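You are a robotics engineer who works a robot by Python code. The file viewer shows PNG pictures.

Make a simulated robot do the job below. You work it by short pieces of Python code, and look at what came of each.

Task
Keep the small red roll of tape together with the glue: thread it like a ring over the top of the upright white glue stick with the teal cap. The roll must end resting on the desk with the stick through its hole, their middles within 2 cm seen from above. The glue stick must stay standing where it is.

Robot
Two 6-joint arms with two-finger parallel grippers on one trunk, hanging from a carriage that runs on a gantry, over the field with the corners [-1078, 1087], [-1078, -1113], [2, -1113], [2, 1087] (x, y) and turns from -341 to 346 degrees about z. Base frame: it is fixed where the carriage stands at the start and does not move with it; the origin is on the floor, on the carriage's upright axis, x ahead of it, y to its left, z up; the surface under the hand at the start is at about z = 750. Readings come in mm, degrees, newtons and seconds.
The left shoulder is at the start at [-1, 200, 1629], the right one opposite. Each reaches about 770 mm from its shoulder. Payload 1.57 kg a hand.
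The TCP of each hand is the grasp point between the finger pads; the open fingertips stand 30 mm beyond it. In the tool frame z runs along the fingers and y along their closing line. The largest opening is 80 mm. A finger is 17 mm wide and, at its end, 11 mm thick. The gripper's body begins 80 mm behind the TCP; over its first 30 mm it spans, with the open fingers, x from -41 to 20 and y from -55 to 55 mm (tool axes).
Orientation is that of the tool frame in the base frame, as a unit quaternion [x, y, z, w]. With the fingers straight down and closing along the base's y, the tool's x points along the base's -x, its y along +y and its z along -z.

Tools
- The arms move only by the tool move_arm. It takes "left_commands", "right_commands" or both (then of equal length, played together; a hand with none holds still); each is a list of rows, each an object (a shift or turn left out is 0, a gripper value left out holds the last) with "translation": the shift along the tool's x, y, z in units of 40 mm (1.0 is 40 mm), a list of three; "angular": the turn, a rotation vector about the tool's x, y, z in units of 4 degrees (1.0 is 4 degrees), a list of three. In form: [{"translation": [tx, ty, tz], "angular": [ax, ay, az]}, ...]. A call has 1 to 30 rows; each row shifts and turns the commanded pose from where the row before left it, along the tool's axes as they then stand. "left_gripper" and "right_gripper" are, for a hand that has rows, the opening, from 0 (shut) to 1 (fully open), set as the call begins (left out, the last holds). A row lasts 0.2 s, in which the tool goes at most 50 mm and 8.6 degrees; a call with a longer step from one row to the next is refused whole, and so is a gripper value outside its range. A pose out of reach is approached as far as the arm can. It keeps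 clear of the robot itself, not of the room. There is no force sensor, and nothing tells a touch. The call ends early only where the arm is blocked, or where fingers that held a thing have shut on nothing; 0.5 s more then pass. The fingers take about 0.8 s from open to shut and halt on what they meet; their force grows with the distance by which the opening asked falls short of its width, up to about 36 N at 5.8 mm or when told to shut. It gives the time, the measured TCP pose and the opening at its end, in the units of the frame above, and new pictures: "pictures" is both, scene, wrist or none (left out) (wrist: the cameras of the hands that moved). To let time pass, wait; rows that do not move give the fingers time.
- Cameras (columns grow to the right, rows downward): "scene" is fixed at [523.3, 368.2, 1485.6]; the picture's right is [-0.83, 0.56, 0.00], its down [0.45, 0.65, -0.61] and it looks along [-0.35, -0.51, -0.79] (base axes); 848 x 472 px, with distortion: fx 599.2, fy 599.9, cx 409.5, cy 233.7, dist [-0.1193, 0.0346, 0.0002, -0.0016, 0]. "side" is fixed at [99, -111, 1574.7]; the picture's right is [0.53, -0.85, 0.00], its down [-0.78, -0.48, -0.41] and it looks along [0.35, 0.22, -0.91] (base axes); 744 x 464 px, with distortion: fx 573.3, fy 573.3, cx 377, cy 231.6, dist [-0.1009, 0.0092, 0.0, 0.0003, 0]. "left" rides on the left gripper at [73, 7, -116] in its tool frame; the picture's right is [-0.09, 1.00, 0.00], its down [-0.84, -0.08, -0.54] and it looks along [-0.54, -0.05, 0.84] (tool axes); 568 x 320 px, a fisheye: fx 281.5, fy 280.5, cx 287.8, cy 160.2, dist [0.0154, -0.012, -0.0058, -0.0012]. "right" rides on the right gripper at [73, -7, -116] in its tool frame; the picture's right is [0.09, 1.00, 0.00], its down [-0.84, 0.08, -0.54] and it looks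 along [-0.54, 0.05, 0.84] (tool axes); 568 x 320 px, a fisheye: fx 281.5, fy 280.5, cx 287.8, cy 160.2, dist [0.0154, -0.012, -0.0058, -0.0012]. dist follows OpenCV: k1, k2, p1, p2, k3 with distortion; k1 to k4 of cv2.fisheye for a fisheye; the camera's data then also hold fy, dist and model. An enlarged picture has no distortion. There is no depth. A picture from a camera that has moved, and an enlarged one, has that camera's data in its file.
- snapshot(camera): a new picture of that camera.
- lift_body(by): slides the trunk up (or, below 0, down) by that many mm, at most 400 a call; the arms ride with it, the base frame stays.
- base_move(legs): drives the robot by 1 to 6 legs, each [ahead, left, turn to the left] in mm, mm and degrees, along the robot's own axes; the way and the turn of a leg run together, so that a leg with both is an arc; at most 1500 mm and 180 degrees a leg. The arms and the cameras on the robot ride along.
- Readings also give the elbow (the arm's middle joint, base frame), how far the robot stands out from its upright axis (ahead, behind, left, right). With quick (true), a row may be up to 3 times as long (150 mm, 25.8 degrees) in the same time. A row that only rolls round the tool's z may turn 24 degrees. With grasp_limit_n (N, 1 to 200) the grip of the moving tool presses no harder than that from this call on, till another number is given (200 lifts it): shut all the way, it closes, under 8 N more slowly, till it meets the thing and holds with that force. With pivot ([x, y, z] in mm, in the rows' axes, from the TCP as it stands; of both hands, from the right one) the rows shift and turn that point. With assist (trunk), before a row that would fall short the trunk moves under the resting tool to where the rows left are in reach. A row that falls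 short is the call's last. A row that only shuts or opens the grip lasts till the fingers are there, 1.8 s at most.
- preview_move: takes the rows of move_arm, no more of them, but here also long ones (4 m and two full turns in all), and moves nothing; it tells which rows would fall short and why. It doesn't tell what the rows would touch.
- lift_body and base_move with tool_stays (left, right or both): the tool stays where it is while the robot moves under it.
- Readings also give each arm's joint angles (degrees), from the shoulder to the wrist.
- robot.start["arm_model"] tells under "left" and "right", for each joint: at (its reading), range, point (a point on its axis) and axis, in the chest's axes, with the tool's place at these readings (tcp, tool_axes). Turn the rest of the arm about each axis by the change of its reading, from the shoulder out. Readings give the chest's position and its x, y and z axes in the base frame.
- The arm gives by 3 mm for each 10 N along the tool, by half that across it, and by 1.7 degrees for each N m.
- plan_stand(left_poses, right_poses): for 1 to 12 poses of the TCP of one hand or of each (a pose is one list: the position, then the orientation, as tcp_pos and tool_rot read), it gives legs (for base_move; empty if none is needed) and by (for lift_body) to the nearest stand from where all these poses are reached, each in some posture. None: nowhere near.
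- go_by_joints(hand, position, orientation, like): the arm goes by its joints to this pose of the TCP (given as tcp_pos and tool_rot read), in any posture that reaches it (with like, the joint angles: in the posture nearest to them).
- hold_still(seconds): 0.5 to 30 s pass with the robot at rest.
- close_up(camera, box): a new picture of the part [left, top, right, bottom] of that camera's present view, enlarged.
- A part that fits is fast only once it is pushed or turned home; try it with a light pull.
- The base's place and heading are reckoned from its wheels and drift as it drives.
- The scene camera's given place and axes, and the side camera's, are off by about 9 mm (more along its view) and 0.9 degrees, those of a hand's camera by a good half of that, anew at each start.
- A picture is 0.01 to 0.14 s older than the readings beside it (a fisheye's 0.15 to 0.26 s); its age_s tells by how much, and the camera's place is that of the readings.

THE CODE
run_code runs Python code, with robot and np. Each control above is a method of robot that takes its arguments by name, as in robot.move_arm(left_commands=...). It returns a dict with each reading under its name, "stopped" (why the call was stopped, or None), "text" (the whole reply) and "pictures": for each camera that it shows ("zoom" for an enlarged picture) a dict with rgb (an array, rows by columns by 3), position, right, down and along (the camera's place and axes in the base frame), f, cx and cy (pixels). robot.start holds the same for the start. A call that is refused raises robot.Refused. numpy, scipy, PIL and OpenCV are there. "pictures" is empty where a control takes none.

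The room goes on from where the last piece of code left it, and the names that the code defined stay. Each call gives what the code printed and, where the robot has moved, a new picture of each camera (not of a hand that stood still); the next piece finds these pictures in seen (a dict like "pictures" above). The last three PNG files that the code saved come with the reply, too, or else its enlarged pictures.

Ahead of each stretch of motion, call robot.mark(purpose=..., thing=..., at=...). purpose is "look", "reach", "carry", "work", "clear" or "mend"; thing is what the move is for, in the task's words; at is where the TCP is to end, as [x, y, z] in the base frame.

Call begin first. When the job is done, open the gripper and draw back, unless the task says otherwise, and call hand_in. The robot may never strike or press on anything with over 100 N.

Request:
begin()

```text
The code runs in /workdir/runs/start0.
t: 0.0
left_tcp_pos: [228.6, 199.5, 1003.5]
left_tool_rot: [0.0, 0.969, 0.001, 0.249]
left_finger_gap: 80.0
left_joint angles: [0.0, -20.3, 0.0, 84.1, 0.0, -35.2, 0.0]
left_elbow: [-77.0, 202.2, 1332.8]
right_tcp_pos: [360.4, -166.7, 1003.4]
right_tool_rot: [0.0, 1.0, 0.001, -0.001]
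right_finger_gap: 80.0
right_joint angles: [-5.2, 33.4, 0.0, 20.1, 0.0, -53.5, 5.2]
right_elbow: [192.6, -182.9, 1397.0]
trunk travel left (down, up): [-629.0, 7.0]
robot x, y, heading: [-1.5, 2.7, 0.0]
stands out: [404.0, 133.0, 263.0, 268.0]
chest position: [-0.3, 0.5, 1628.3]
chest axes: [[1.0, 0.0, 0.0], [0.0, 1.0, 0.0], [0.0, 0.0, 1.0]]
at 0 s; pictures: scene, right, left, side
```

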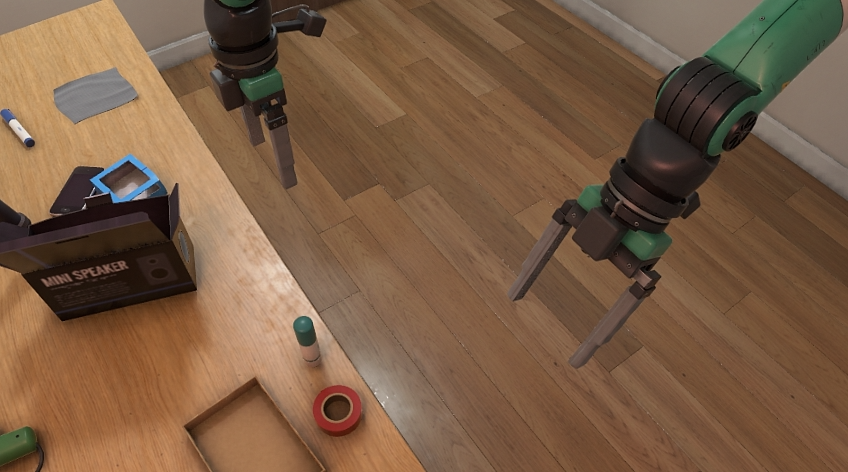

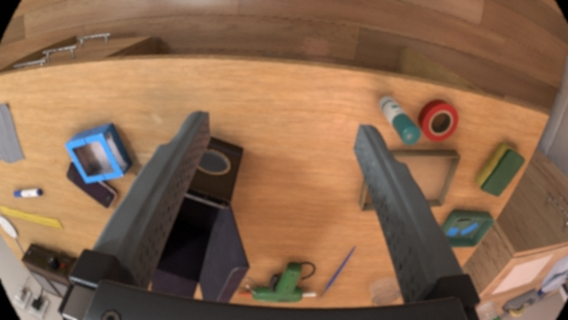

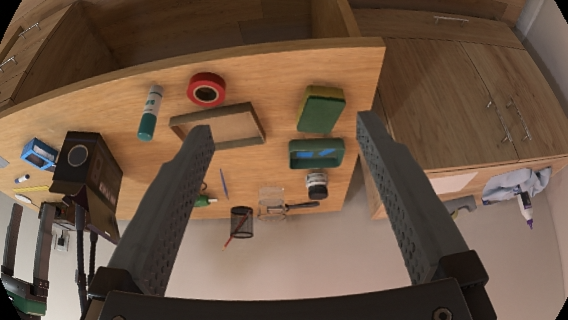

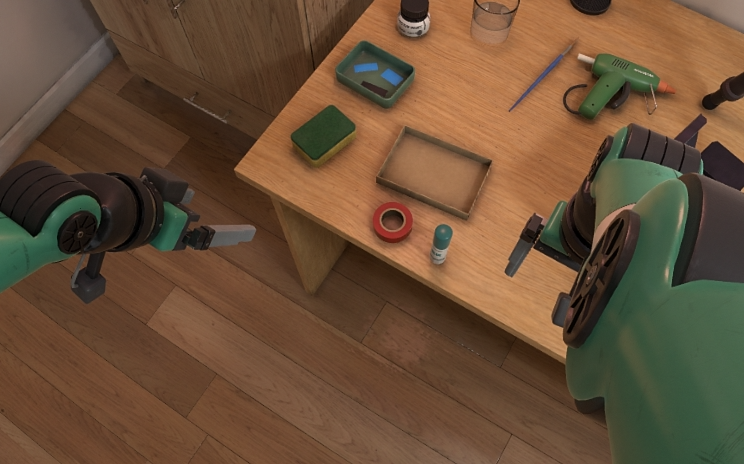

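```python
from PIL import Image
import cv2
print(robot.start.keys())
for k,v in robot.start['pictures'].items():
    print(k,{a:b for a,b in v.items() if a!='rgb'})
print(robot.start['arm_model'])
z1=robot.close_up(camera='scene',box=[260,300,400,450])
z2=robot.close_up(camera='side',box=[360,185,480,280])
z3=robot.close_up(camera='left',box=[125,60,245,150])
print(z1['text']); print(z1['pictures']['zoom'].keys())
for z in (z1,z2,z3): print({a:(b if a!='rgb' else b.shape) for a,b in z['pictures']['zoom'].items()})
```

```text
dict_keys(['stopped', 'text', 't', 'left_tcp_pos', 'left_tool_rot', 'left_finger_gap', 'left_joint angles', 'left_elbow', 'right_tcp_pos', 'right_tool_rot', 'right_finger_gap', 'right_joint angles', 'right_elbow', 'trunk travel left (down, up)', 'robot x, y, heading', 'stands out', 'chest position', 'chest axes', 'pictures', 'arm_model'])
scene {'position': array([ 523.3,  368.2, 1485.6]), 'right': array([-0.8256,  0.5643,  0.    ]), 'down': array([ 0.4458,  0.6522, -0.6132]), 'along': array([-0.346 , -0.5062, -0.79  ]), 'f': 599.2, 'cx': 409.5, 'cy': 233.7, 'fy': 599.9, 'dist': array([-0.1193,  0.0346,  0.0002, -0.0016,  0.    ]), 'model': 'radial', 'age_s': 0.12}
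right {'position': array([ 287.7, -172.5, 1118.2]), 'right': array([-9.320e-02,  9.956e-01,  8.000e-04]), 'down': array([0.8367, 0.0779, 0.542 ]), 'along': array([ 0.5396,  0.0511, -0.8404]), 'f': 281.5, 'cx': 287.8, 'cy': 160.2, 'fy': 280.5, 'dist': array([ 0.0154, -0.012 , -0.0058, -0.0012]), 'model': 'fisheye', 'age_s': 0.19}
left {'position': array([ 110.5,  205.2, 1070.1]), 'right': array([0.0815, 0.9956, 0.0448]), 'down': array([ 0.4738, -0.0782,  0.8772]), 'along': array([ 0.8769, -0.0502, -0.4782]), 'f': 281.5, 'cx': 287.8, 'cy': 160.2, 'fy': 280.5, 'dist': array([ 0.0154, -0.012 , -0.0058, -0.0012]), 'model': 'fisheye', 'age_s': 0.196}
side {'position': array([  99. , -111. , 1574.7]), 'right': array([ 0.5272, -0.8497,  0.    ]), 'down': array([-0.7754, -0.4811, -0.409 ]), 'along': array([ 0.3476,  0.2156, -0.9125]), 'f': 573.3, 'cx': 377.0, 'cy': 231.6, 'fy': 573.3, 'dist': array([-0.1009,  0.0092,  0.    ,  0.0003,  0.    ]), 'model': 'radial', 'age_s': 0.127}
{'left': {'at': [0.0, -20.29, 0.0, 84.14, 0.0, -35.2, 0.0], 'range': [[-107.0, 107.0], [-66.0, 124.0], [0.0, 0.0], [2.0, 147.0], [-164.0, 164.0], [-55.0, 115.0], [-172.0, 172.0]], 'point': [[0.0, 199.6, 95.2], [0.0, 199.6, 0.0], [-31.5, 199.6, -85.2], [-73.7, 199.6, -295.7], [-20.9, 199.6, -358.8], [122.6, 199.6, -429.3], [156.2, 199.6, -490.7]], 'axis': [[0.0, 0.0, 1.0], [0.0, -1.0, 0.0], [0.0, 0.0, 0.0], [0.0, -1.0, 0.0], [-0.8976, 0.0, 0.4407], [0.0, -1.0, 0.0], [-0.4795, 0.0, 0.8775]], 'slides': [False, False, False, False, False, False, False], 'tcp': [230.5, 199.6, -626.7], 'tool_axes': [[-0.8775, 0.0001, -0.4795], [0.0001, 1.0, 0.0], [0.4795, 0.0, -0.8775]]}, 'right': {'at': [-5.23, 33.35, 0.0, 20.12, 0.0, -53.47, 5.22], 'range': [[-107.0, 107.0], [-66.0, 124.0], [0.0, 0.0], [2.0, 147.0], [-164.0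, 164.0], [-55.0, 115.0], [-172.0, 172.0]], 'point': [[0.0, -199.6, 95.2], [0.0, -199.6, 0.0], [49.8, -195.0, -75.9], [193.6, -181.9, -234.6], [234.0, -178.2, -306.2], [362.0, -166.5, -401.4], [362.0, -166.5, -471.4]], 'axis': [[0.0, 0.0, -1.0], [0.0911, -0.9958, 0.0], [0.0, 0.0, 0.0], [0.0911, -0.9958, 0.0], [0.8003, 0.0732, -0.5952], [0.0911, -0.9958, 0.0], [0.0, 0.0, -1.0]], 'slides': [False, False, False, False, False, False, False], 'tcp': [362.0, -166.5, -626.4], 'tool_axes': [[-1.0, -0.0001, 0.0], [-0.0001, 1.0, 0.0], [0.0, 0.0, -1.0]]}}
3.08 times; it has an f, cx and cy of its own
dict_keys(['position', 'right', 'down', 'along', 'f', 'cx', 'cy', 'age_s', 'rgb'])
{'position': array([ 523.3,  368.2, 1485.6]), 'right': array([-0.8256,  0.5643,  0.    ]), 'down': array([ 0.4458,  0.6522, -0.6132]), 'along': array([-0.346 , -0.5062, -0.79  ]), 'f': 1844.6, 'cx': 673.5, 'cy': -204.3, 'age_s': 0.12, 'rgb': (475, 848, 3)}
{'position': array([  99. , -111. , 1574.7]), 'right': array([ 0.5272, -0.8497,  0.    ]), 'down': array([-0.7754, -0.4811, -0.409 ]), 'along': array([ 0.3476,  0.2156, -0.9125]), 'f': 2775.8, 'cx': 162.9, 'cy': 226.4, 'age_s': 0.127, 'rgb': (462, 744, 3)}
{'position': array([ 110.5,  205.2, 1070.1]), 'right': array([0.0815, 0.9956, 0.0448]), 'down': array([ 0.4738, -0.0782,  0.8772]), 'along': array([ 0.8769, -0.0502, -0.4782]), 'f': 1070.5, 'cx': 732.1, 'cy': 529.5, 'age_s': 0.196, 'rgb': (568, 568, 3)}
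at 0 s; pictures: 002_zoom.png, 003_zoom.png, 004_zoom.png
```

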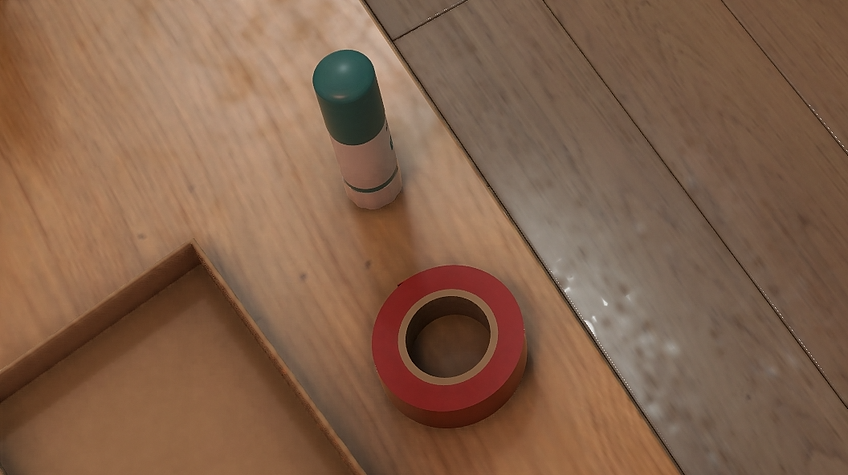

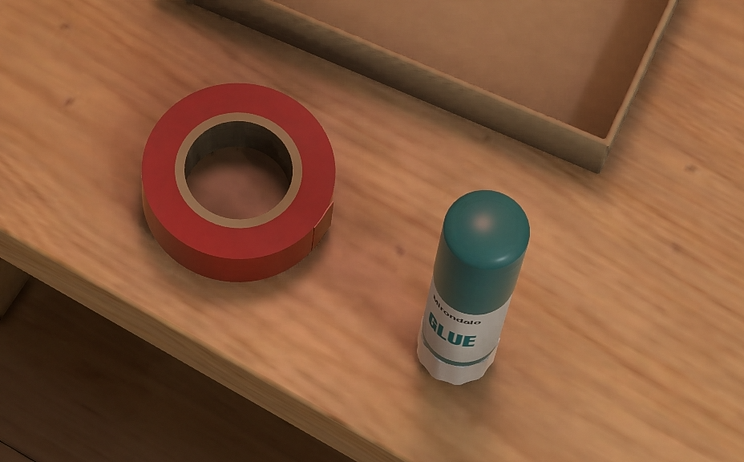

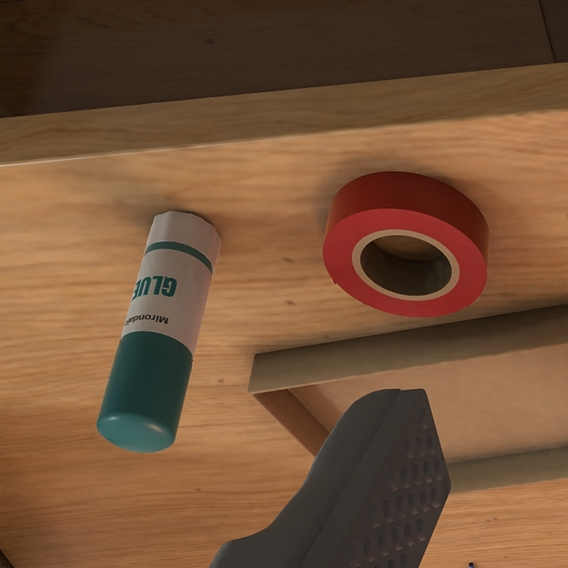

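```python
z4=robot.close_up(camera='right',box=[365,80,475,160])
def ray(c,u,v):
    d=np.array(c['along'])+np.array(c['right'])*(u-c['cx'])/c['f']+np.array(c['down'])*(v-c['cy'])/c['f']
    return np.array(c['position'],float),d/np.linalg.norm(d)
def tri(rs):
    A=np.zeros((3,3));b=np.zeros(3)
    for p,d in rs:
        M=np.eye(3)-np.outer(d,d);A+=M;b+=M@p
    x=np.linalg.solve(A,b)
    return x,[round(np.linalg.norm(np.cross(x-p,d)),1) for p,d in rs]
def onz(c,u,v,z):
    p,d=ray(c,u,v);return p+d*(z-p[2])/d[2]
def proj(c,X):
    X=np.atleast_2d(X)-c['position']
    w=X@c['along']
    return np.stack([c['cx']+c['f']*(X@c['right'])/w,c['cy']+c['f']*(X@c['down'])/w],1)
Z=[z['pictures']['zoom'] for z in (z1,z2,z3,z4)]
ring=[(448,337),(238.5,170),(405.5,264)]
top=[(344,76),(486,225),(136,432)]
for pts in (ring,top):
    rs=[ray(c,*p) for c,p in zip(Z,pts)]
    print(tri(rs),tri(rs[:2]),tri(rs[1:]),tri([rs[0],rs[2]]))
for c,p in zip(Z,ring): print(onz(c,*p,769))
```

```text
(array([436.78846304,  69.3446281 , 756.54458442]), [np.float64(9.7), np.float64(4.3), np.float64(11.8)]) (array([439.60836655,  75.27347298, 752.02845291]), [np.float64(3.7), np.float64(3.7)]) (array([430.75529406,  65.10955307, 767.5886257 ]), [np.float64(6.3), np.float64(6.3)]) (array([435.86166314,  66.95282847, 752.5742451 ]), [np.float64(10.4), np.float64(10.4)])
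(array([424.9672892 , -17.89176377, 837.5187098 ]), [np.float64(11.7), np.float64(4.5), np.float64(13.0)]) (array([429.4141672 , -12.70635103, 829.49227415]), [np.float64(4.7), np.float64(4.7)]) (array([419.45657877, -21.77386766, 847.60481338]), [np.float64(6.4), np.float64(6.4)]) (array([423.05904991, -19.45713538, 834.98360285]), [np.float64(12.1), np.float64(12.1)])
[438.89080383  84.6493783  769.        ]
[435.57063423  69.2048431  769.        ]
[422.25261429  63.20623353 769.        ]
at 0 s; pictures: 005_zoom.png
```

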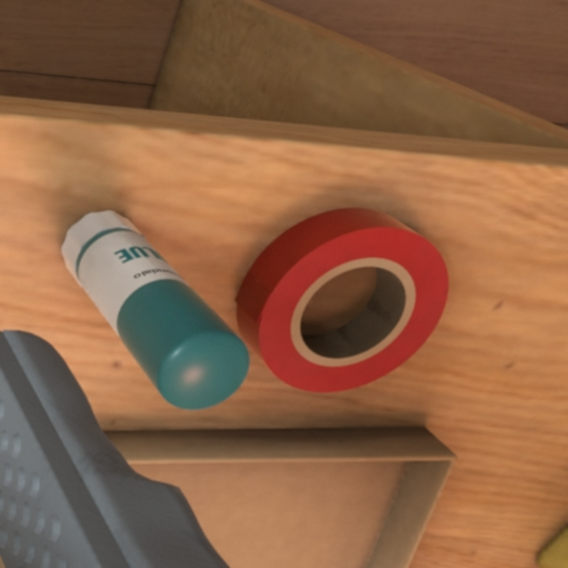

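```python
np.set_printoptions(precision=2,suppress=True)
from scipy.spatial.transform import Rotation as R
ring.append((353,312)); top.append((203,370))
for pts in (ring,top):
    rs=[ray(c,*p) for c,p in zip(Z,pts)]
    print(tri(rs),tri(rs[2:]))
S=Z[1]
print('tray',onz(S,600,170,750),onz(S,195,5,750))
print('edge side',onz(S,0,232,750),onz(S,405,460,750))
print('edge scene',onz(Z[0],362,0,750),onz(Z[0],678,472,750))
print('ring',onz(S,142,170,769),onz(S,335,170,769),np.linalg.norm(onz(S,142,170,769)-onz(S,335.5,170,769)),np.linalg.norm(onz(S,184.5,170,769)-onz(S,292.5,170,769)))
print('stick d',np.linalg.norm(onz(S,443,228,835)-onz(S,529.5,236,835)))
def rayd(c,u,v):
    K=np.array([[c['f'],0,c['cx']],[0,c['fy'],c['cy']],[0,0,1.]])
    p=np.array([[[u,v]]],float)
    n=(cv2.fisheye.undistortPoints(p,K,c['dist']) if c['model']=='fisheye' else cv2.undistortPoints(p,K,c['dist']))[0,0]
    d=c['along']+c['right']*n[0]+c['down']*n[1]
    return c['position'],d/np.linalg.norm(d)
def onzd(c,u,v,z):
    p,d=rayd(c,u,v);return p+d*(z-p[2])/d[2]
sc=robot.start['pictures']['scene']
print('edge far',onzd(sc,105,0,750),onzd(sc,222,170,750),onzd(sc,424,470,750))
def rot(yaw,tilt):
    return R.from_euler('z',yaw,degrees=True)*R.from_euler('y',180-tilt,degrees=True)
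q=list(rot(-24,36).as_quat()); print(q, rot(0,28.8).as_quat())
poses=[[422,72,782]+q,[422,72,890]+q,[412,-16,890]+q,[412,-16,782]+q]
print(robot.plan_stand(left_poses=poses)['text'])
f1=robot.close_up(camera='left',box=[150,95,250,195])
f2=robot.close_up(camera='left',box=[330,85,430,185])
f3=robot.close_up(camera='scene',box=[480,200,680,380])
```

```text
(array([432.54,  71.95, 761.93]), [np.float64(10.5), np.float64(5.8), np.float64(12.3), np.float64(7.8)]) (array([419.38,  66.31, 774.88]), [np.float64(2.5), np.float64(2.5)])
(array([422.37, -15.84, 839.72]), [np.float64(11.8), np.float64(6.0), np.float64(13.0), np.float64(5.3)]) (array([410.95, -20.44, 850.3 ]), [np.float64(2.2), np.float64(2.2)])
tray [506.13 -27.48 750.  ] [488.48 117.84 750.  ]
edge side [383.52 127.83 750.  ] [384.95 -23.03 750.  ]
edge scene [388.51 -85.6  750.  ] [389.52 175.6  750.  ]
ring [419.24  95.53 769.  ] [451.9   42.88 769.  ] 62.114267408764846 34.66842832117114
stick d 25.245179699115138
edge far [  401.77 -1092.91   750.  ] [ 388.59 -398.72  750.  ] [390.02 204.56 750.  ]
[np.float64(0.19773576836617326), np.float64(0.930273649576356), np.float64(-0.06424824579191735), np.float64(0.30226423163382676)] [0.   0.97 0.   0.25]
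legs: [[0.0, 225.0, 0.0], [0.0, 0.0, -30.0]]
by: -500.0
at 0 s; pictures: scene, side, 007_zoom.png, 008_zoom.png, 009_zoom.png
```

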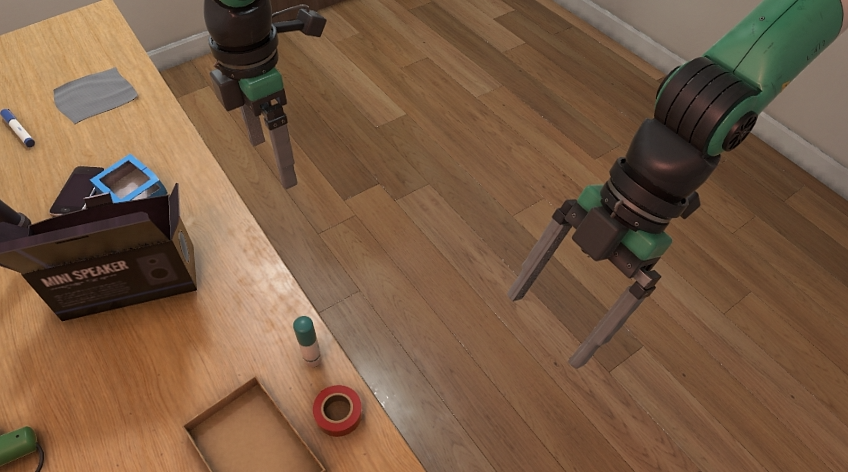

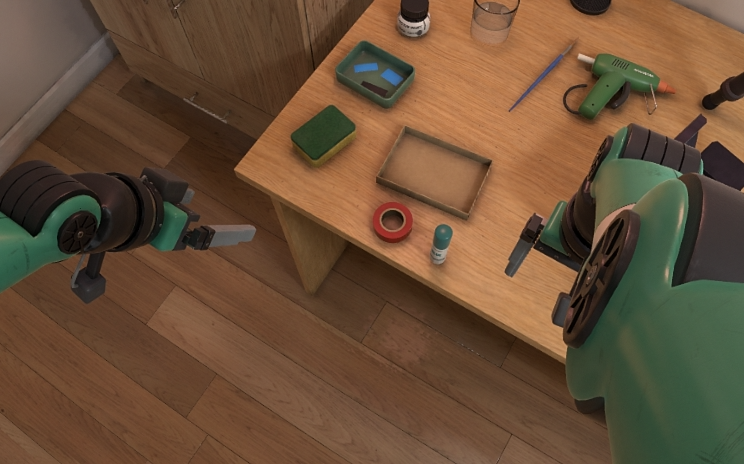

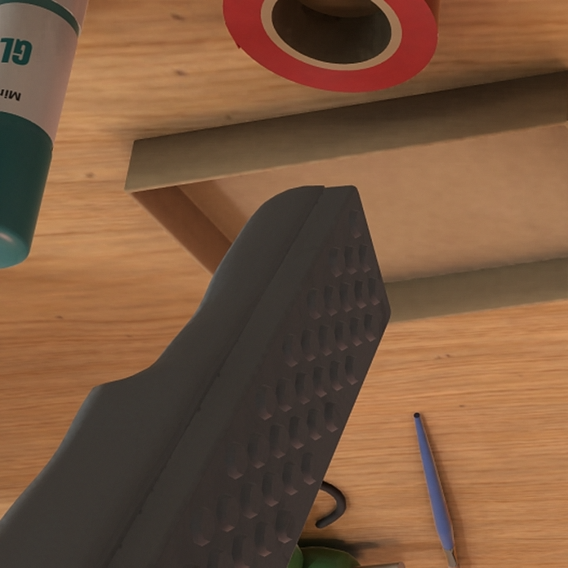

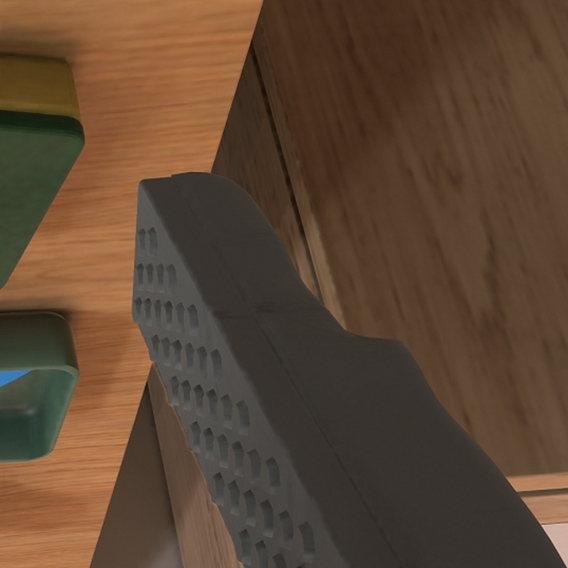

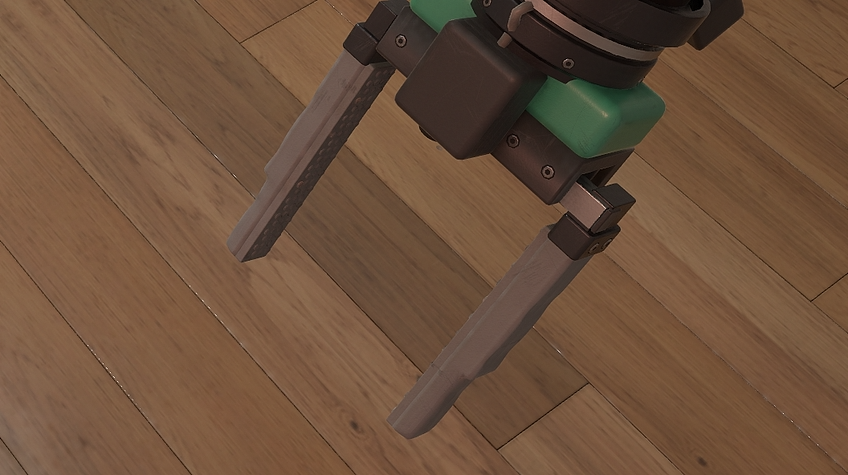

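```python
from scipy.optimize import least_squares
AM=robot.start['arm_model']['left']
def fk(q,M=AM):
    Rm=np.eye(3);t=np.zeros(3)
    for i in range(7):
        ax=np.array(M['axis'][i]); 
        if np.linalg.norm(ax)<.5: continue
        Ri=R.from_rotvec(ax/np.linalg.norm(ax)*np.radians(q[i]-M['at'][i])).as_matrix();p=np.array(M['point'][i])
        t=Rm@(p-Ri@p)+t;Rm=Rm@Ri
    return Rm@np.array(M['tcp'])+t,Rm@np.array(M['tool_axes']).T
idx=[0,1,3,4,5,6]
def ik(P,Rt,head,zc,base=(0,0),q0=None):
    Rb=R.from_euler('z',head,degrees=True)
    Pc=Rb.inv().apply(np.array(P,float)-[base[0],base[1],zc]);Rc=(Rb.inv()*Rt)
    q0=np.array(AM['at']) if q0 is None else np.array(q0)
    def f(x):
        q=np.zeros(7);q[idx]=x;p,r=fk(q)
        return np.r_[p-Pc,200*(R.from_matrix(r)*Rc.inv()).as_rotvec()]
    rg=np.array(AM['range'])[idx]
    s=least_squares(f,q0[idx],bounds=(rg[:,0],rg[:,1]))
    q=np.zeros(7);q[idx]=s.x
    return q,round(np.linalg.norm(s.fun),2)
for head,tilt,zc in [(-22,36,1420),(-22,38,1420),(-24,38,1425)]:
    print(head,tilt,zc)
    for P in [(385,85,840),(415,72,782),(415,72,895),(405,-16,895),(405,-16,782)]:
        print(P,*ik(P,rot(-24,tilt),head,zc))
# finger tip check on the left camera
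Tp=np.array(robot.start['left_tcp_pos']);Tr=R.from_quat(robot.start['left_tool_rot'])
print(robot.start['left_tool_rot'])
for f,s in ((f1,-1),(f2,1)):
    c=f['pictures']['zoom'];print(c['f'],proj(c,Tp+Tr.apply([[8.5,40*s,30],[-8.5,40*s,30]])))
c=f3['pictures']['zoom'];print(proj(c,Tp+Tr.apply([[8.5,-40,30],[-8.5,-40,30],[-8.5,40,30]])),c['f'])
```

```text
-22 36 1420
(385, 85, 840) [  8.27 -10.63   0.    85.36   9.47 -39.56 -15.66] 0.0
(415, 72, 782) [  6.88   2.65   0.    54.7   13.85 -22.27 -20.06] 0.0
(415, 72, 895) [  6.88  -7.62   0.    96.42   6.5  -53.3  -11.09] 0.0
(405, -16, 895) [-13.12  -2.19   0.    90.82  -8.12 -53.42  13.9 ] 0.0
(405, -16, 782) [-13.12   9.55   0.    45.24 -19.04 -20.34  26.97] 0.0
-22 38 1420
(385, 85, 840) [  8.61 -11.36   0.    84.76  11.01 -36.39 -17.29] 0.0
(415, 72, 782) [  7.13   2.2    0.    53.74  17.36 -19.11 -23.67] 0.0
(415, 72, 895) [  7.13  -8.63   0.    96.22   7.31 -50.18 -11.91] 0.0
(405, -16, 895) [-13.4   -3.21   0.    90.75  -9.08 -50.46  14.84] 0.0
(405, -16, 782) [-13.39   9.12   0.    44.28 -24.03 -17.39  32.07] 0.0
-24 38 1425
(385, 85, 840) [ 10.97 -12.18   0.    84.13  11.78 -35.04 -18.37] 0.0
(415, 72, 782) [  9.39   1.71   0.    52.71  19.27 -17.73 -25.84] 0.0
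(415, 72, 895) [  9.39  -9.73   0.    96.02   7.66 -48.93 -12.47] 0.0
(405, -16, 895) [-11.75  -4.31   0.    90.69  -9.51 -49.37  15.54] 0.0
(405, -16, 782) [-11.75   8.66   0.    43.25 -26.78 -16.16  35.18] 0.0
[0.0, 0.969, 0.001, 0.249]
1398.1 [[407.77 172.48]
 [439.95 302.06]]
1370.1 [[147.83 171.06]
 [141.12 304.59]]
[[276.39 214.36]
 [250.7  220.92]
 [395.06 373.8 ]] 1534.8
at 0 s; pictures: none, as the robot has not moved
```

```python
def pose(r): return np.array(r['left_tcp_pos'],float),R.from_quat(r['left_tool_rot'])
def rows_for(P0,R0,Ps,Rs):
    rows=[];p,r=P0,R0
    for P,Q in zip(Ps,Rs):
        rows.append({'translation':[float(x) for x in r.inv().apply(P-p)/40],'angular':[float(x) for x in np.degrees((r.inv()*Q).as_rotvec())/4]})
        p,r=P,Q
    return rows
def line(st,P1,R1,n):
    P0,R0=pose(st);P1=np.array(P1,float)
    R1=R0 if R1 is None else R1
    s=np.arange(1,n+1)/n;s=s*s*(3-2*s)
    rv=(R0.inv()*R1).as_rotvec()
    return rows_for(P0,R0,[P0+(P1-P0)*k for k in s],[R0*R.from_rotvec(rv*k) for k in s])
RG=rot(-24,38)
robot.mark(purpose='reach',thing='small red roll of tape',at=[378,87,835])
st=robot.base_move(legs=[[0,0,-22]]);print(st['text'])
if not st['stopped']:
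    st=robot.move_arm(left_commands=line(st,[378,87,1038],RG,6),left_gripper=1.0);print(st['text'])
```

```text
t: 1.4
left_tcp_pos: [288.3, 96.5, 1002.0]
left_tool_rot: [0.189, 0.95, -0.048, 0.242]
left_finger_gap: 80.0
left_joint angles: [-0.1, -20.3, 0.0, 84.1, -0.1, -35.3, 0.1]
left_elbow: [6.5, 212.9, 1334.2]
right_tcp_pos: [269.6, -291.0, 1002.7]
right_tool_rot: [0.194, 0.981, 0.001, 0.001]
right_finger_gap: 80.0
right_joint angles: [-5.2, 33.3, 0.0, 20.2, 0.1, -53.4, 5.1]
right_elbow: [109.1, -241.1, 1394.3]
trunk travel left (down, up): [-629.0, 7.0]
robot x, y, heading: [3.3, -2.3, -22.7]
stands out: [403.0, 133.0, 263.0, 268.0]
chest position: [-0.3, 0.3, 1628.3]
chest axes: [[0.9247, -0.3806, 0.0], [0.3806, 0.9247, -0.0002], [0.0001, 0.0002, 1.0]]
t: 3.1
left_tcp_pos: [378.0, 87.7, 1040.0]
left_tool_rot: [0.196, 0.925, -0.07, 0.317]
left_finger_gap: 80.0
left_joint angles: [9.5, -11.9, 0.0, 82.7, 12.4, -34.0, -19.0]
left_elbow: [45.7, 191.9, 1327.1]
right_tcp_pos: [269.5, -290.7, 1002.7]
right_tool_rot: [0.194, 0.981, 0.0, 0.0]
right_finger_gap: 80.0
right_joint angles: [-5.2, 33.4, 0.0, 20.1, 0.0, -53.4, 5.2]
right_elbow: [108.3, -242.2, 1392.1]
left joints allow a turn about the tool's z of: [150.0, -190.0]
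trunk travel left (down, up): [-629.0, 7.0]
robot x, y, heading: [3.3, -2.3, -22.7]
stands out: [403.0, 94.0, 282.0, 268.0]
chest position: [-0.3, 0.5, 1628.3]
chest axes: [[0.9246, -0.3808, 0.0], [0.3808, 0.9246, 0.0], [0.0, 0.0, 1.0]]
at 3 s; pictures: scene, right, left, side
```

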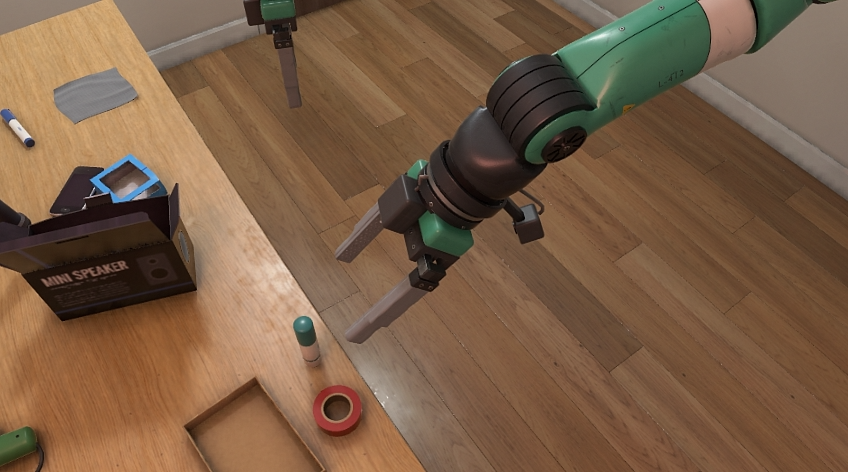

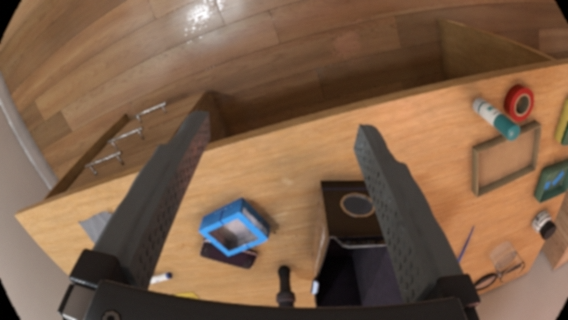

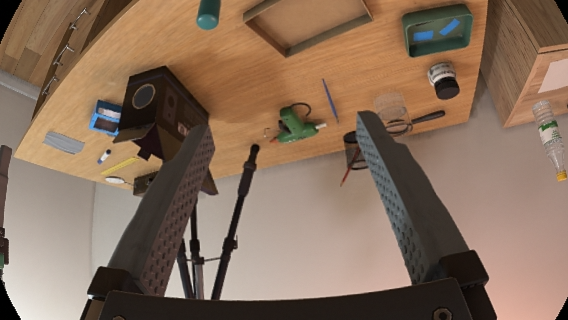

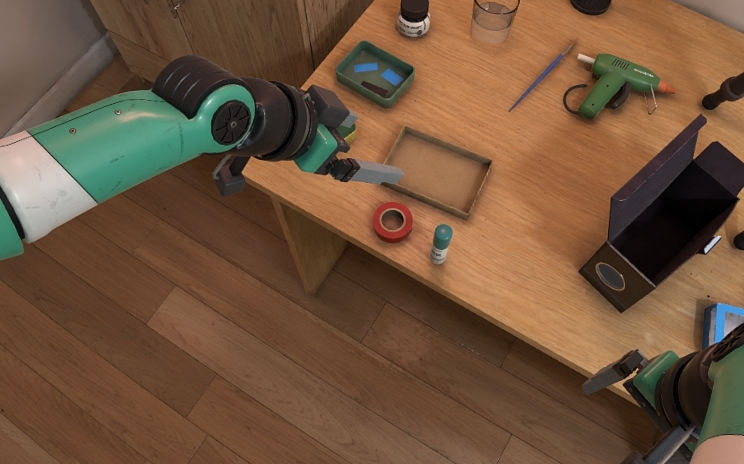

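```python
def zoom(cam,box): return robot.close_up(camera=cam,box=[int(b) for b in box])['pictures']['zoom']
A={'st':st,'seen':dict(seen)}
A['l1']=zoom('left',[170,0,310,80]);A['sc']=zoom('scene',[290,220,450,370]);A['si']=zoom('side',[340,135,460,225])
st=robot.lift_body(by=-203);print(st['text'])
B={'st':st}
B['left']=robot.snapshot(camera='left')['pictures']['left']
B['sc']=zoom('scene',[270,305,420,455]);B['si']=zoom('side',[340,175,480,280])
Image.fromarray(B['sc']['rgb']).save('b_sc.png');Image.fromarray(B['si']['rgb']).save('b_si.png')
```

```text
t: 5.9
left_tcp_pos: [377.4, 87.7, 837.0]
left_tool_rot: [0.196, 0.925, -0.069, 0.319]
left_finger_gap: 80.0
left_joint angles: [9.5, -11.9, 0.0, 82.7, 12.5, -34.0, -19.0]
left_elbow: [45.6, 192.5, 1123.3]
right_tcp_pos: [270.3, -291.9, 800.5]
right_tool_rot: [0.194, 0.981, 0.0, 0.0]
right_finger_gap: 80.0
right_joint angles: [-5.2, 33.1, 0.0, 20.8, 0.0, -54.0, 5.2]
right_elbow: [108.3, -240.9, 1192.4]
trunk travel left (down, up): [-426.0, 210.0]
robot x, y, heading: [3.3, -2.3, -22.7]
stands out: [404.0, 94.0, 282.0, 268.0]
chest position: [-2.0, 1.3, 1426.2]
chest axes: [[0.9246, -0.3808, 0.0], [0.3808, 0.9246, 0.0], [0.0, 0.0, 1.0]]
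at 6 s; pictures: scene, right, left, side, b_sc.png, b_si.png
```

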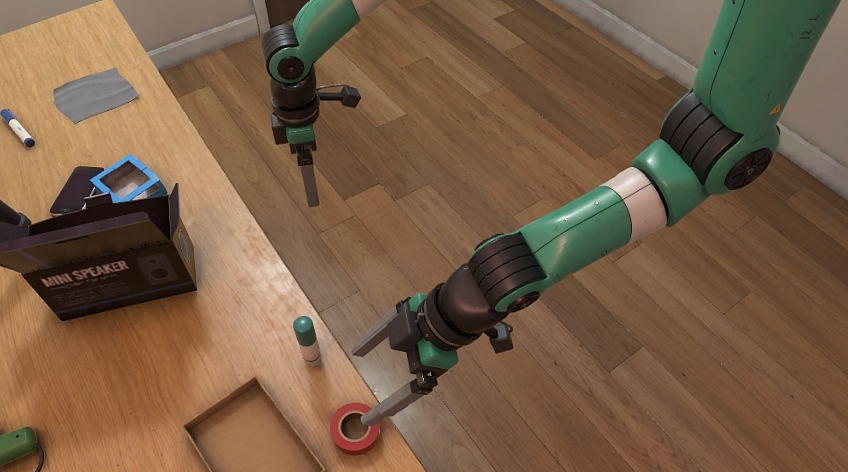

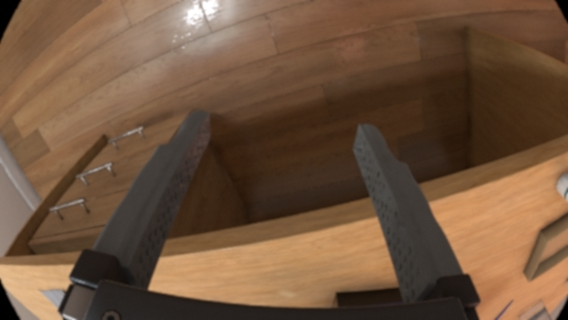

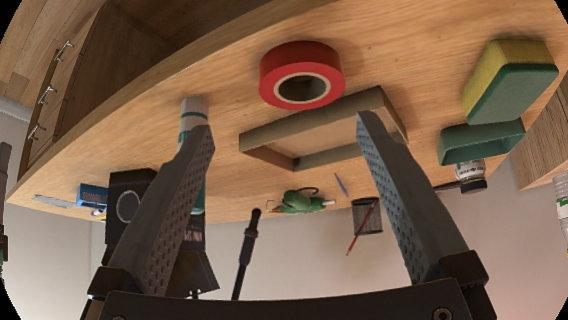

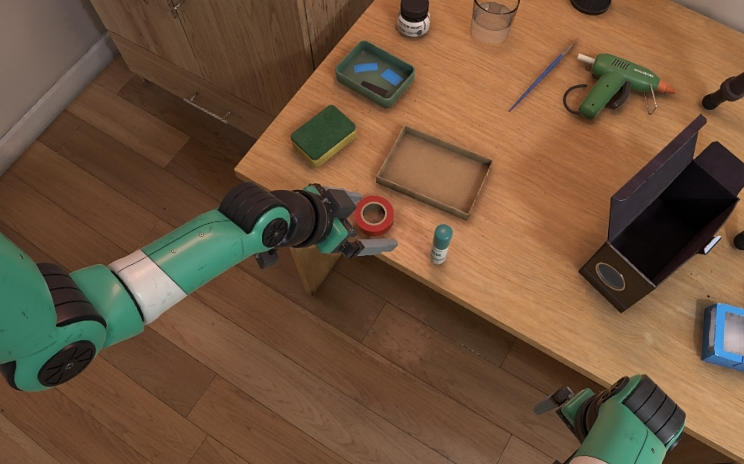

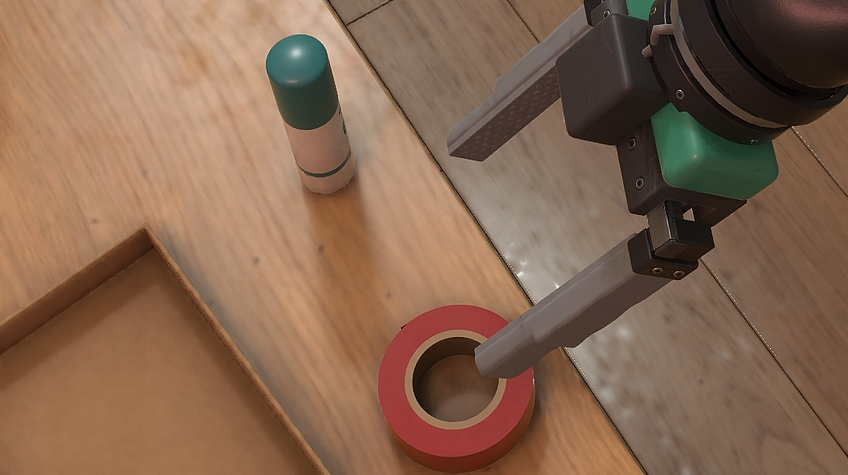

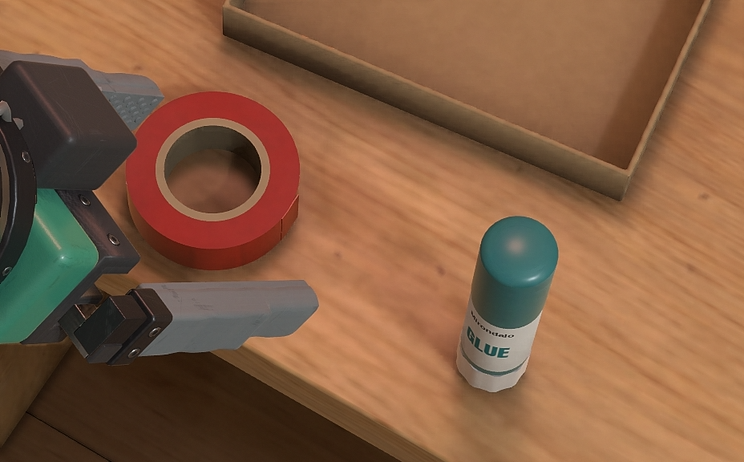

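```python
B['l1']=zoom('left',[245,25,360,125])
B['l2']=zoom('left',[150,80,250,230])
B['l3']=zoom('left',[225,70,420,190])
Image.fromarray(B['l1']['rgb']).save('b1.png')
Image.fromarray(np.hstack([B['l2']['rgb'],B['l3']['rgb'],A['l1']['rgb']])).save('b2.png')
print([ (k,B[k]['rgb'].shape) for k in ('l1','l2','l3')])
im=np.zeros((475+462,848,3),np.uint8);im[:A['sc']['rgb'].shape[0]]=A['sc']['rgb'];im[475:475+A['si']['rgb'].shape[0],:744]=A['si']['rgb'];Image.fromarray(im).save('a3.png')
```

```text
[('l1', (568, 568, 3)), ('l2', (568, 568, 3)), ('l3', (568, 568, 3))]
at 6 s; pictures: b1.png, b2.png, a3.png
```

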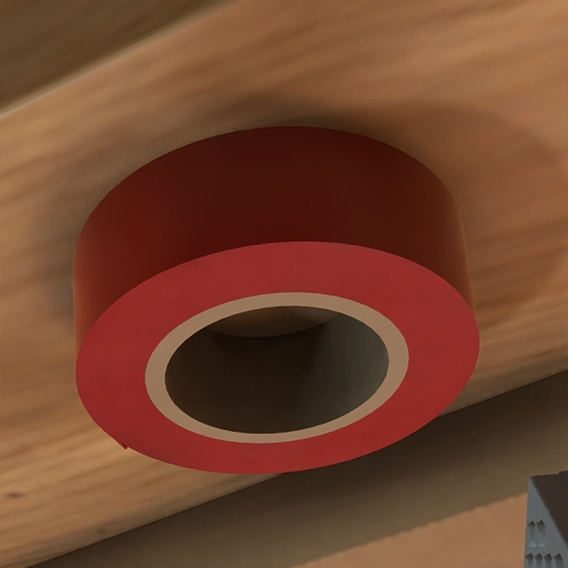

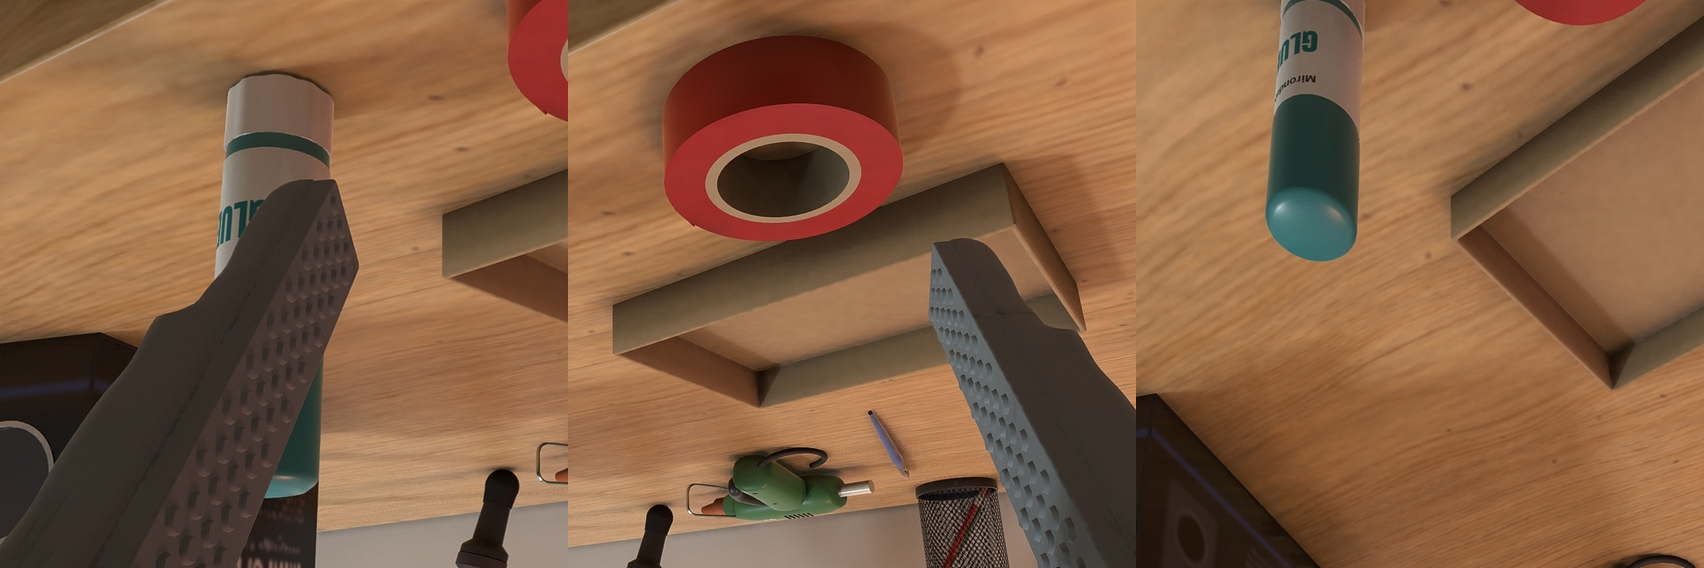

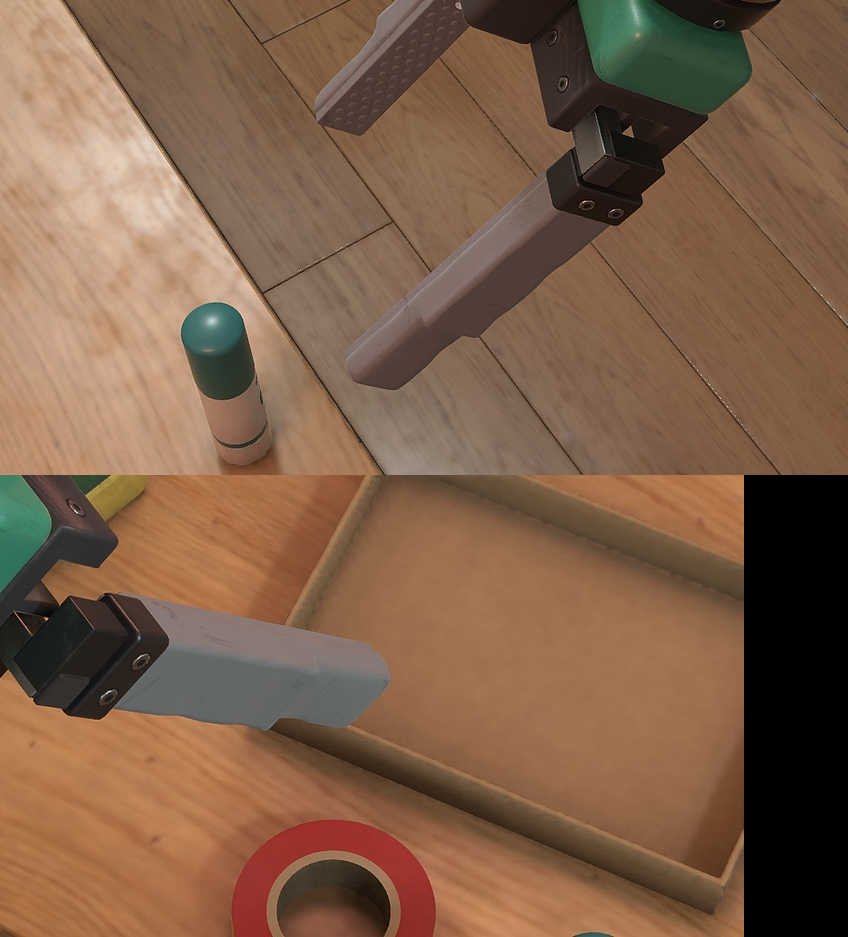

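```python
from scipy.ndimage import map_coordinates, gaussian_filter
def red_contours(c,thr=None):
    im=c['rgb'].astype(float);im=gaussian_filter(im,(0.7,0.7,0))
    m=((im[...,0]>2.3*im[...,1])&(im[...,0]>(thr or 112))).astype(np.uint8)
    n,l,s,_=cv2.connectedComponentsWithStats(m);k=1+np.argmax(s[1:,4])
    return (l==k).astype(np.uint8)
def ell_edges(c,e,feat,w=6,sign=1,n=120,keep=None):
    cx,cy,a,b,ang=e;t=np.linspace(0,2*np.pi,n,endpoint=False);an=np.radians(ang)
    Rr=np.array([[np.cos(an),-np.sin(an)],[np.sin(an),np.cos(an)]])
    P=np.c_[a*np.cos(t),b*np.sin(t)]@Rr.T+[cx,cy];N=np.c_[b*np.cos(t),a*np.sin(t)]@Rr.T;N/=np.linalg.norm(N,axis=1)[:,None]
    return snap(c,P,N,feat,w,sign)
def snap(c,P,N,feat,w,sign,mg=3):
    F=gaussian_filter(feat(c['rgb'].astype(float)),0.8);s=np.arange(-w,w+.01,.1);out=[]
    for p,nn in zip(P,N):
        q=p+s[:,None]*nn
        if q.min()<1 or q[:,0].max()>F.shape[1]-2 or q[:,1].max()>F.shape[0]-2: continue
        v=map_coordinates(F,[q[:,1],q[:,0]],order=1);g=gaussian_filter(np.gradient(v)*10,5)
        g=np.abs(g) if sign==0 else g*sign
        k=np.argmax(g)
        if g[k]>mg and 3<k<len(s)-4: out.append(q[k])
    return np.array(out)
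G=lambda im:im[...,1]
core={'z0':(Z[0],(448,337,49.5,47,0)),'z1':(Z[1],(238.5,170,63.5,58,0)),'z2':(Z[2],(405.5,264.5,54,35,8)),
      'bsc':(B['sc'],(456,380,51,50,0)),'bsi':(B['si'],(212,169.5,57.5,51.5,0)),'bl':(B['l1'],(277,367.5,132,74.5,-4))}
E={}
tiles=[]
for k,(c,e) in core.items():
    p=ell_edges(c,e,G,w=4,sign=-1,mg=None) if False else ell_edges(c,e,G,w=4,sign=-1)
    E[k]=p;print(k,len(p))
# bundle adjustment
st0=robot.start
def adj(c,kind,x,s=None):
    o={'scene':0,'side':6,'left':12}[kind];dt=x[o:o+3];dr=R.from_rotvec(np.radians(x[o+3:o+6]))
    if kind=='left':
        Q=pose(s)[1];dt=Q.apply(dt);dr=Q*dr*Q.inv()
    d=dict(c);d['position']=c['position']+dt
    for a in('right','down','along'):d[a]=dr.apply(c[a])
    return d
states=[st0,A['st'],B['st']]
cams={'z0':(Z[0],'scene',0),'z1':(Z[1],'side',0),'z2':(Z[2],'left',0),'f1':(f1['pictures']['zoom'],'left',0),'f2':(f2['pictures']['zoom'],'left',0),'f3':(f3['pictures']['zoom'],'scene',0),
 'al':(A['l1'],'left',1),'asc':(A['sc'],'scene',1),'asi':(A['si'],'side',1),'bl':(B['l1'],'left',2),'bl2':(B['l2'],'left',2),'bl3':(B['l3'],'left',2),'bsc':(B['sc'],'scene',2),'bsi':(B['si'],'side',2)}
static=[{'z1':(600,170),'z2':(256,354),'al':(315,197),'bl3':(45,305),'bl2':(443,214),'bsi':(624,199),'asi':(714,439),'f1':(134,140)},
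 {'z0':(192,241),'z1':(607,145),'z2':(248,391),'al':(315,237),'bl3':(45,353),'bl2':(443,277),'bsi':(631,174),'bsc':(147,225),'asi':(722,407),'f1':(125,190)},
 {'bl3':(435,163),'bsi':(224,35)},{'bl3':(447,226),'bsi':(223,6)},
 {'z1':(400,250),'z0':(368,264),'z2':(292,302),'bl2':(436,98),'bl':(13,494),'bsi':(440,270),'bsc':(319,247),'al':(275,93),'bl3':(41,252),'f1':(180,74)}]
fing=[{'f1':(357,186),'f3':(266,256),'asc':(361,135),'bsc':(482,161)},{'f1':(391,319),'f3':(242,263),'asc':(317,123),'bsc':(448,154),'bsi':(303,281)},
 {'f2':(140,181)},{'f2':(133,317),'f3':(387,421),'asc':(346,361),'bsc':(475,349),'bsi':(164,97)}]
def back(c,P,z):
    d=c['along']+np.outer((P[:,0]-c['cx'])/c['f'],c['right'])+np.outer((P[:,1]-c['cy'])/c['f'],c['down'])
    t=(z-c['position'][2])/d[:,2];return c['position']+d*t[:,None],t
def build(x):
    C={};PS=[]
    for i,s in enumerate(states):
        p,q=pose(s);e=x[18+6*i:24+6*i];PS.append((p,p+e[:3],R.from_rotvec(np.radians(e[3:])),q))
    for k,(c,kind,i) in cams.items():
        d=adj(c,kind,x,states[i])
        if kind=='left':
            p,p2,dr,q=PS[i];d['position']=p2+dr.apply(d['position']-p)
            for a in('right','down','along'):d[a]=dr.apply(d[a])
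        C[k]=d
    return C,PS
def res(x):
    C,PS=build(x);r=[x[0:3]/6,x[3:6]/.6,x[6:9]/6,x[9:12]/.6,x[12:15]/3.3,x[15:18]/.35]
    for i in range(3): r+=[x[18+6*i:21+6*i]/.6,x[21+6*i:24+6*i]/.12]
    y=x[36:];g,w,rc,zt=y[:4];c0=y[4:6];c1=y[6:8];pts=y[8:].reshape(-1,3)
    r.append([(g-40)/1.5,(w-8.5)/.5,(pts[0,2]-pts[4,2])/.3,(pts[2,2]-pts[4,2])/.3,(pts[1,2]-pts[3,2])/.3])
    for P,ob in zip(pts,static):
        for k,uv in ob.items(): r.append((proj(C[k],P)[0]-uv)/1.5)
    for P,ob in zip([[w,-g,30],[-w,-g,30],[w,g,30],[-w,g,30]],fing):
        for k,uv in ob.items():
            p,p2,dr,q=PS[cams[k][2]];r.append((proj(C[k],p2+(dr*q).apply(P))[0]-uv)/2)
    for k,p in E.items():
        X,t=back(C[k],p,zt);cc=c0 if k[0]=='z' else c1
        e=(np.linalg.norm(X[:,:2]-cc,axis=1)-rc)*C[k]['f']/t
        r.append(np.tanh(e/3)*3/2.5 if robust else e/5)
    return np.concatenate([np.ravel(a) for a in r])
x0=np.r_[np.zeros(36),40,8.5,20,769,428,68,425,98,500,-27,750,500,-27,772,480,118,750,480,118,772,440,15,750]
robust=False;s=least_squares(res,x0);robust=True;s=least_squares(res,s.x);X=s.x
sd=np.sqrt(np.diag(np.linalg.inv(s.jac.T@s.jac)))
print(s.cost,len(s.fun));print(X[:36].reshape(-1,6));print(X[36:44],sd[36:44]);print(X[44:].reshape(-1,3));print(s.fun[36:140].round(1))
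```

```text
z0 120
z1 120
z2 120
bsc 104
bsi 120
bl 120
1976.9885130780976 839
[[-14.89   8.16   3.29  -1.7   -0.28   0.57]
 [ 14.64 -21.81  -9.47   1.85   1.31  -0.72]
 [  1.36   3.15   0.85  -0.33  -0.14   0.35]
 [ -0.21   0.26  -1.09  -0.14  -0.05   0.18]
 [ -1.22   2.82   0.36   0.52   0.    -0.24]
 [  1.44  -2.94   0.8   -0.1   -0.19  -0.03]]
[ 42.28   8.68  20.27 771.19 429.22  66.31 419.89  80.72] [0.21 0.12 0.08 0.72 0.65 0.61 0.7  0.59]
[[492.02 -28.76 751.86]
 [495.7  -30.44 768.16]
 [477.74 129.01 753.74]
 [484.1  129.12 768.3 ]
 [442.83   9.23 754.83]]
[  1.5   0.4  -9.9  -3.6  -0.5  -4.5   3.7   0.2   5.9  -8.5  11.2   1.2
   2.6   1.4   3.9  -5.6   2.6  -4.4   1.9   1.1   7.7   4.8   0.8   1.1
   1.3   1.8   3.7  -6.7  11.    2.9  -2.6   3.5  -4.   -0.9   2.1   3.6
   1.1   1.1   3.2   2.3   3.6  -1.4   7.1  -5.8   1.1  -1.2  -1.3  -0.4
  -1.4  10.3  -7.5  -6.2  -1.1  -2.7  -8.3   6.9  23.  -12.6 -14.2  10.
  -6.6  -4.9  -0.1  16.6 -21.1   4.6  -7.7  -2.  -12.2   0.2   1.8   0.4
  -1.6   2.2   1.4  -0.3  -1.1   1.5   0.8  -1.2  -1.6   0.5   0.4  -1.2
  -1.1   0.7   1.4  -1.6  -1.   -0.8  -1.3   2.6   1.1  -0.8  -0.2  -2.4
   1.9  -3.4  -0.5   0.    0.1  -0.   -0.    0. ]
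at 6 s; pictures: none, as the robot has not moved
```

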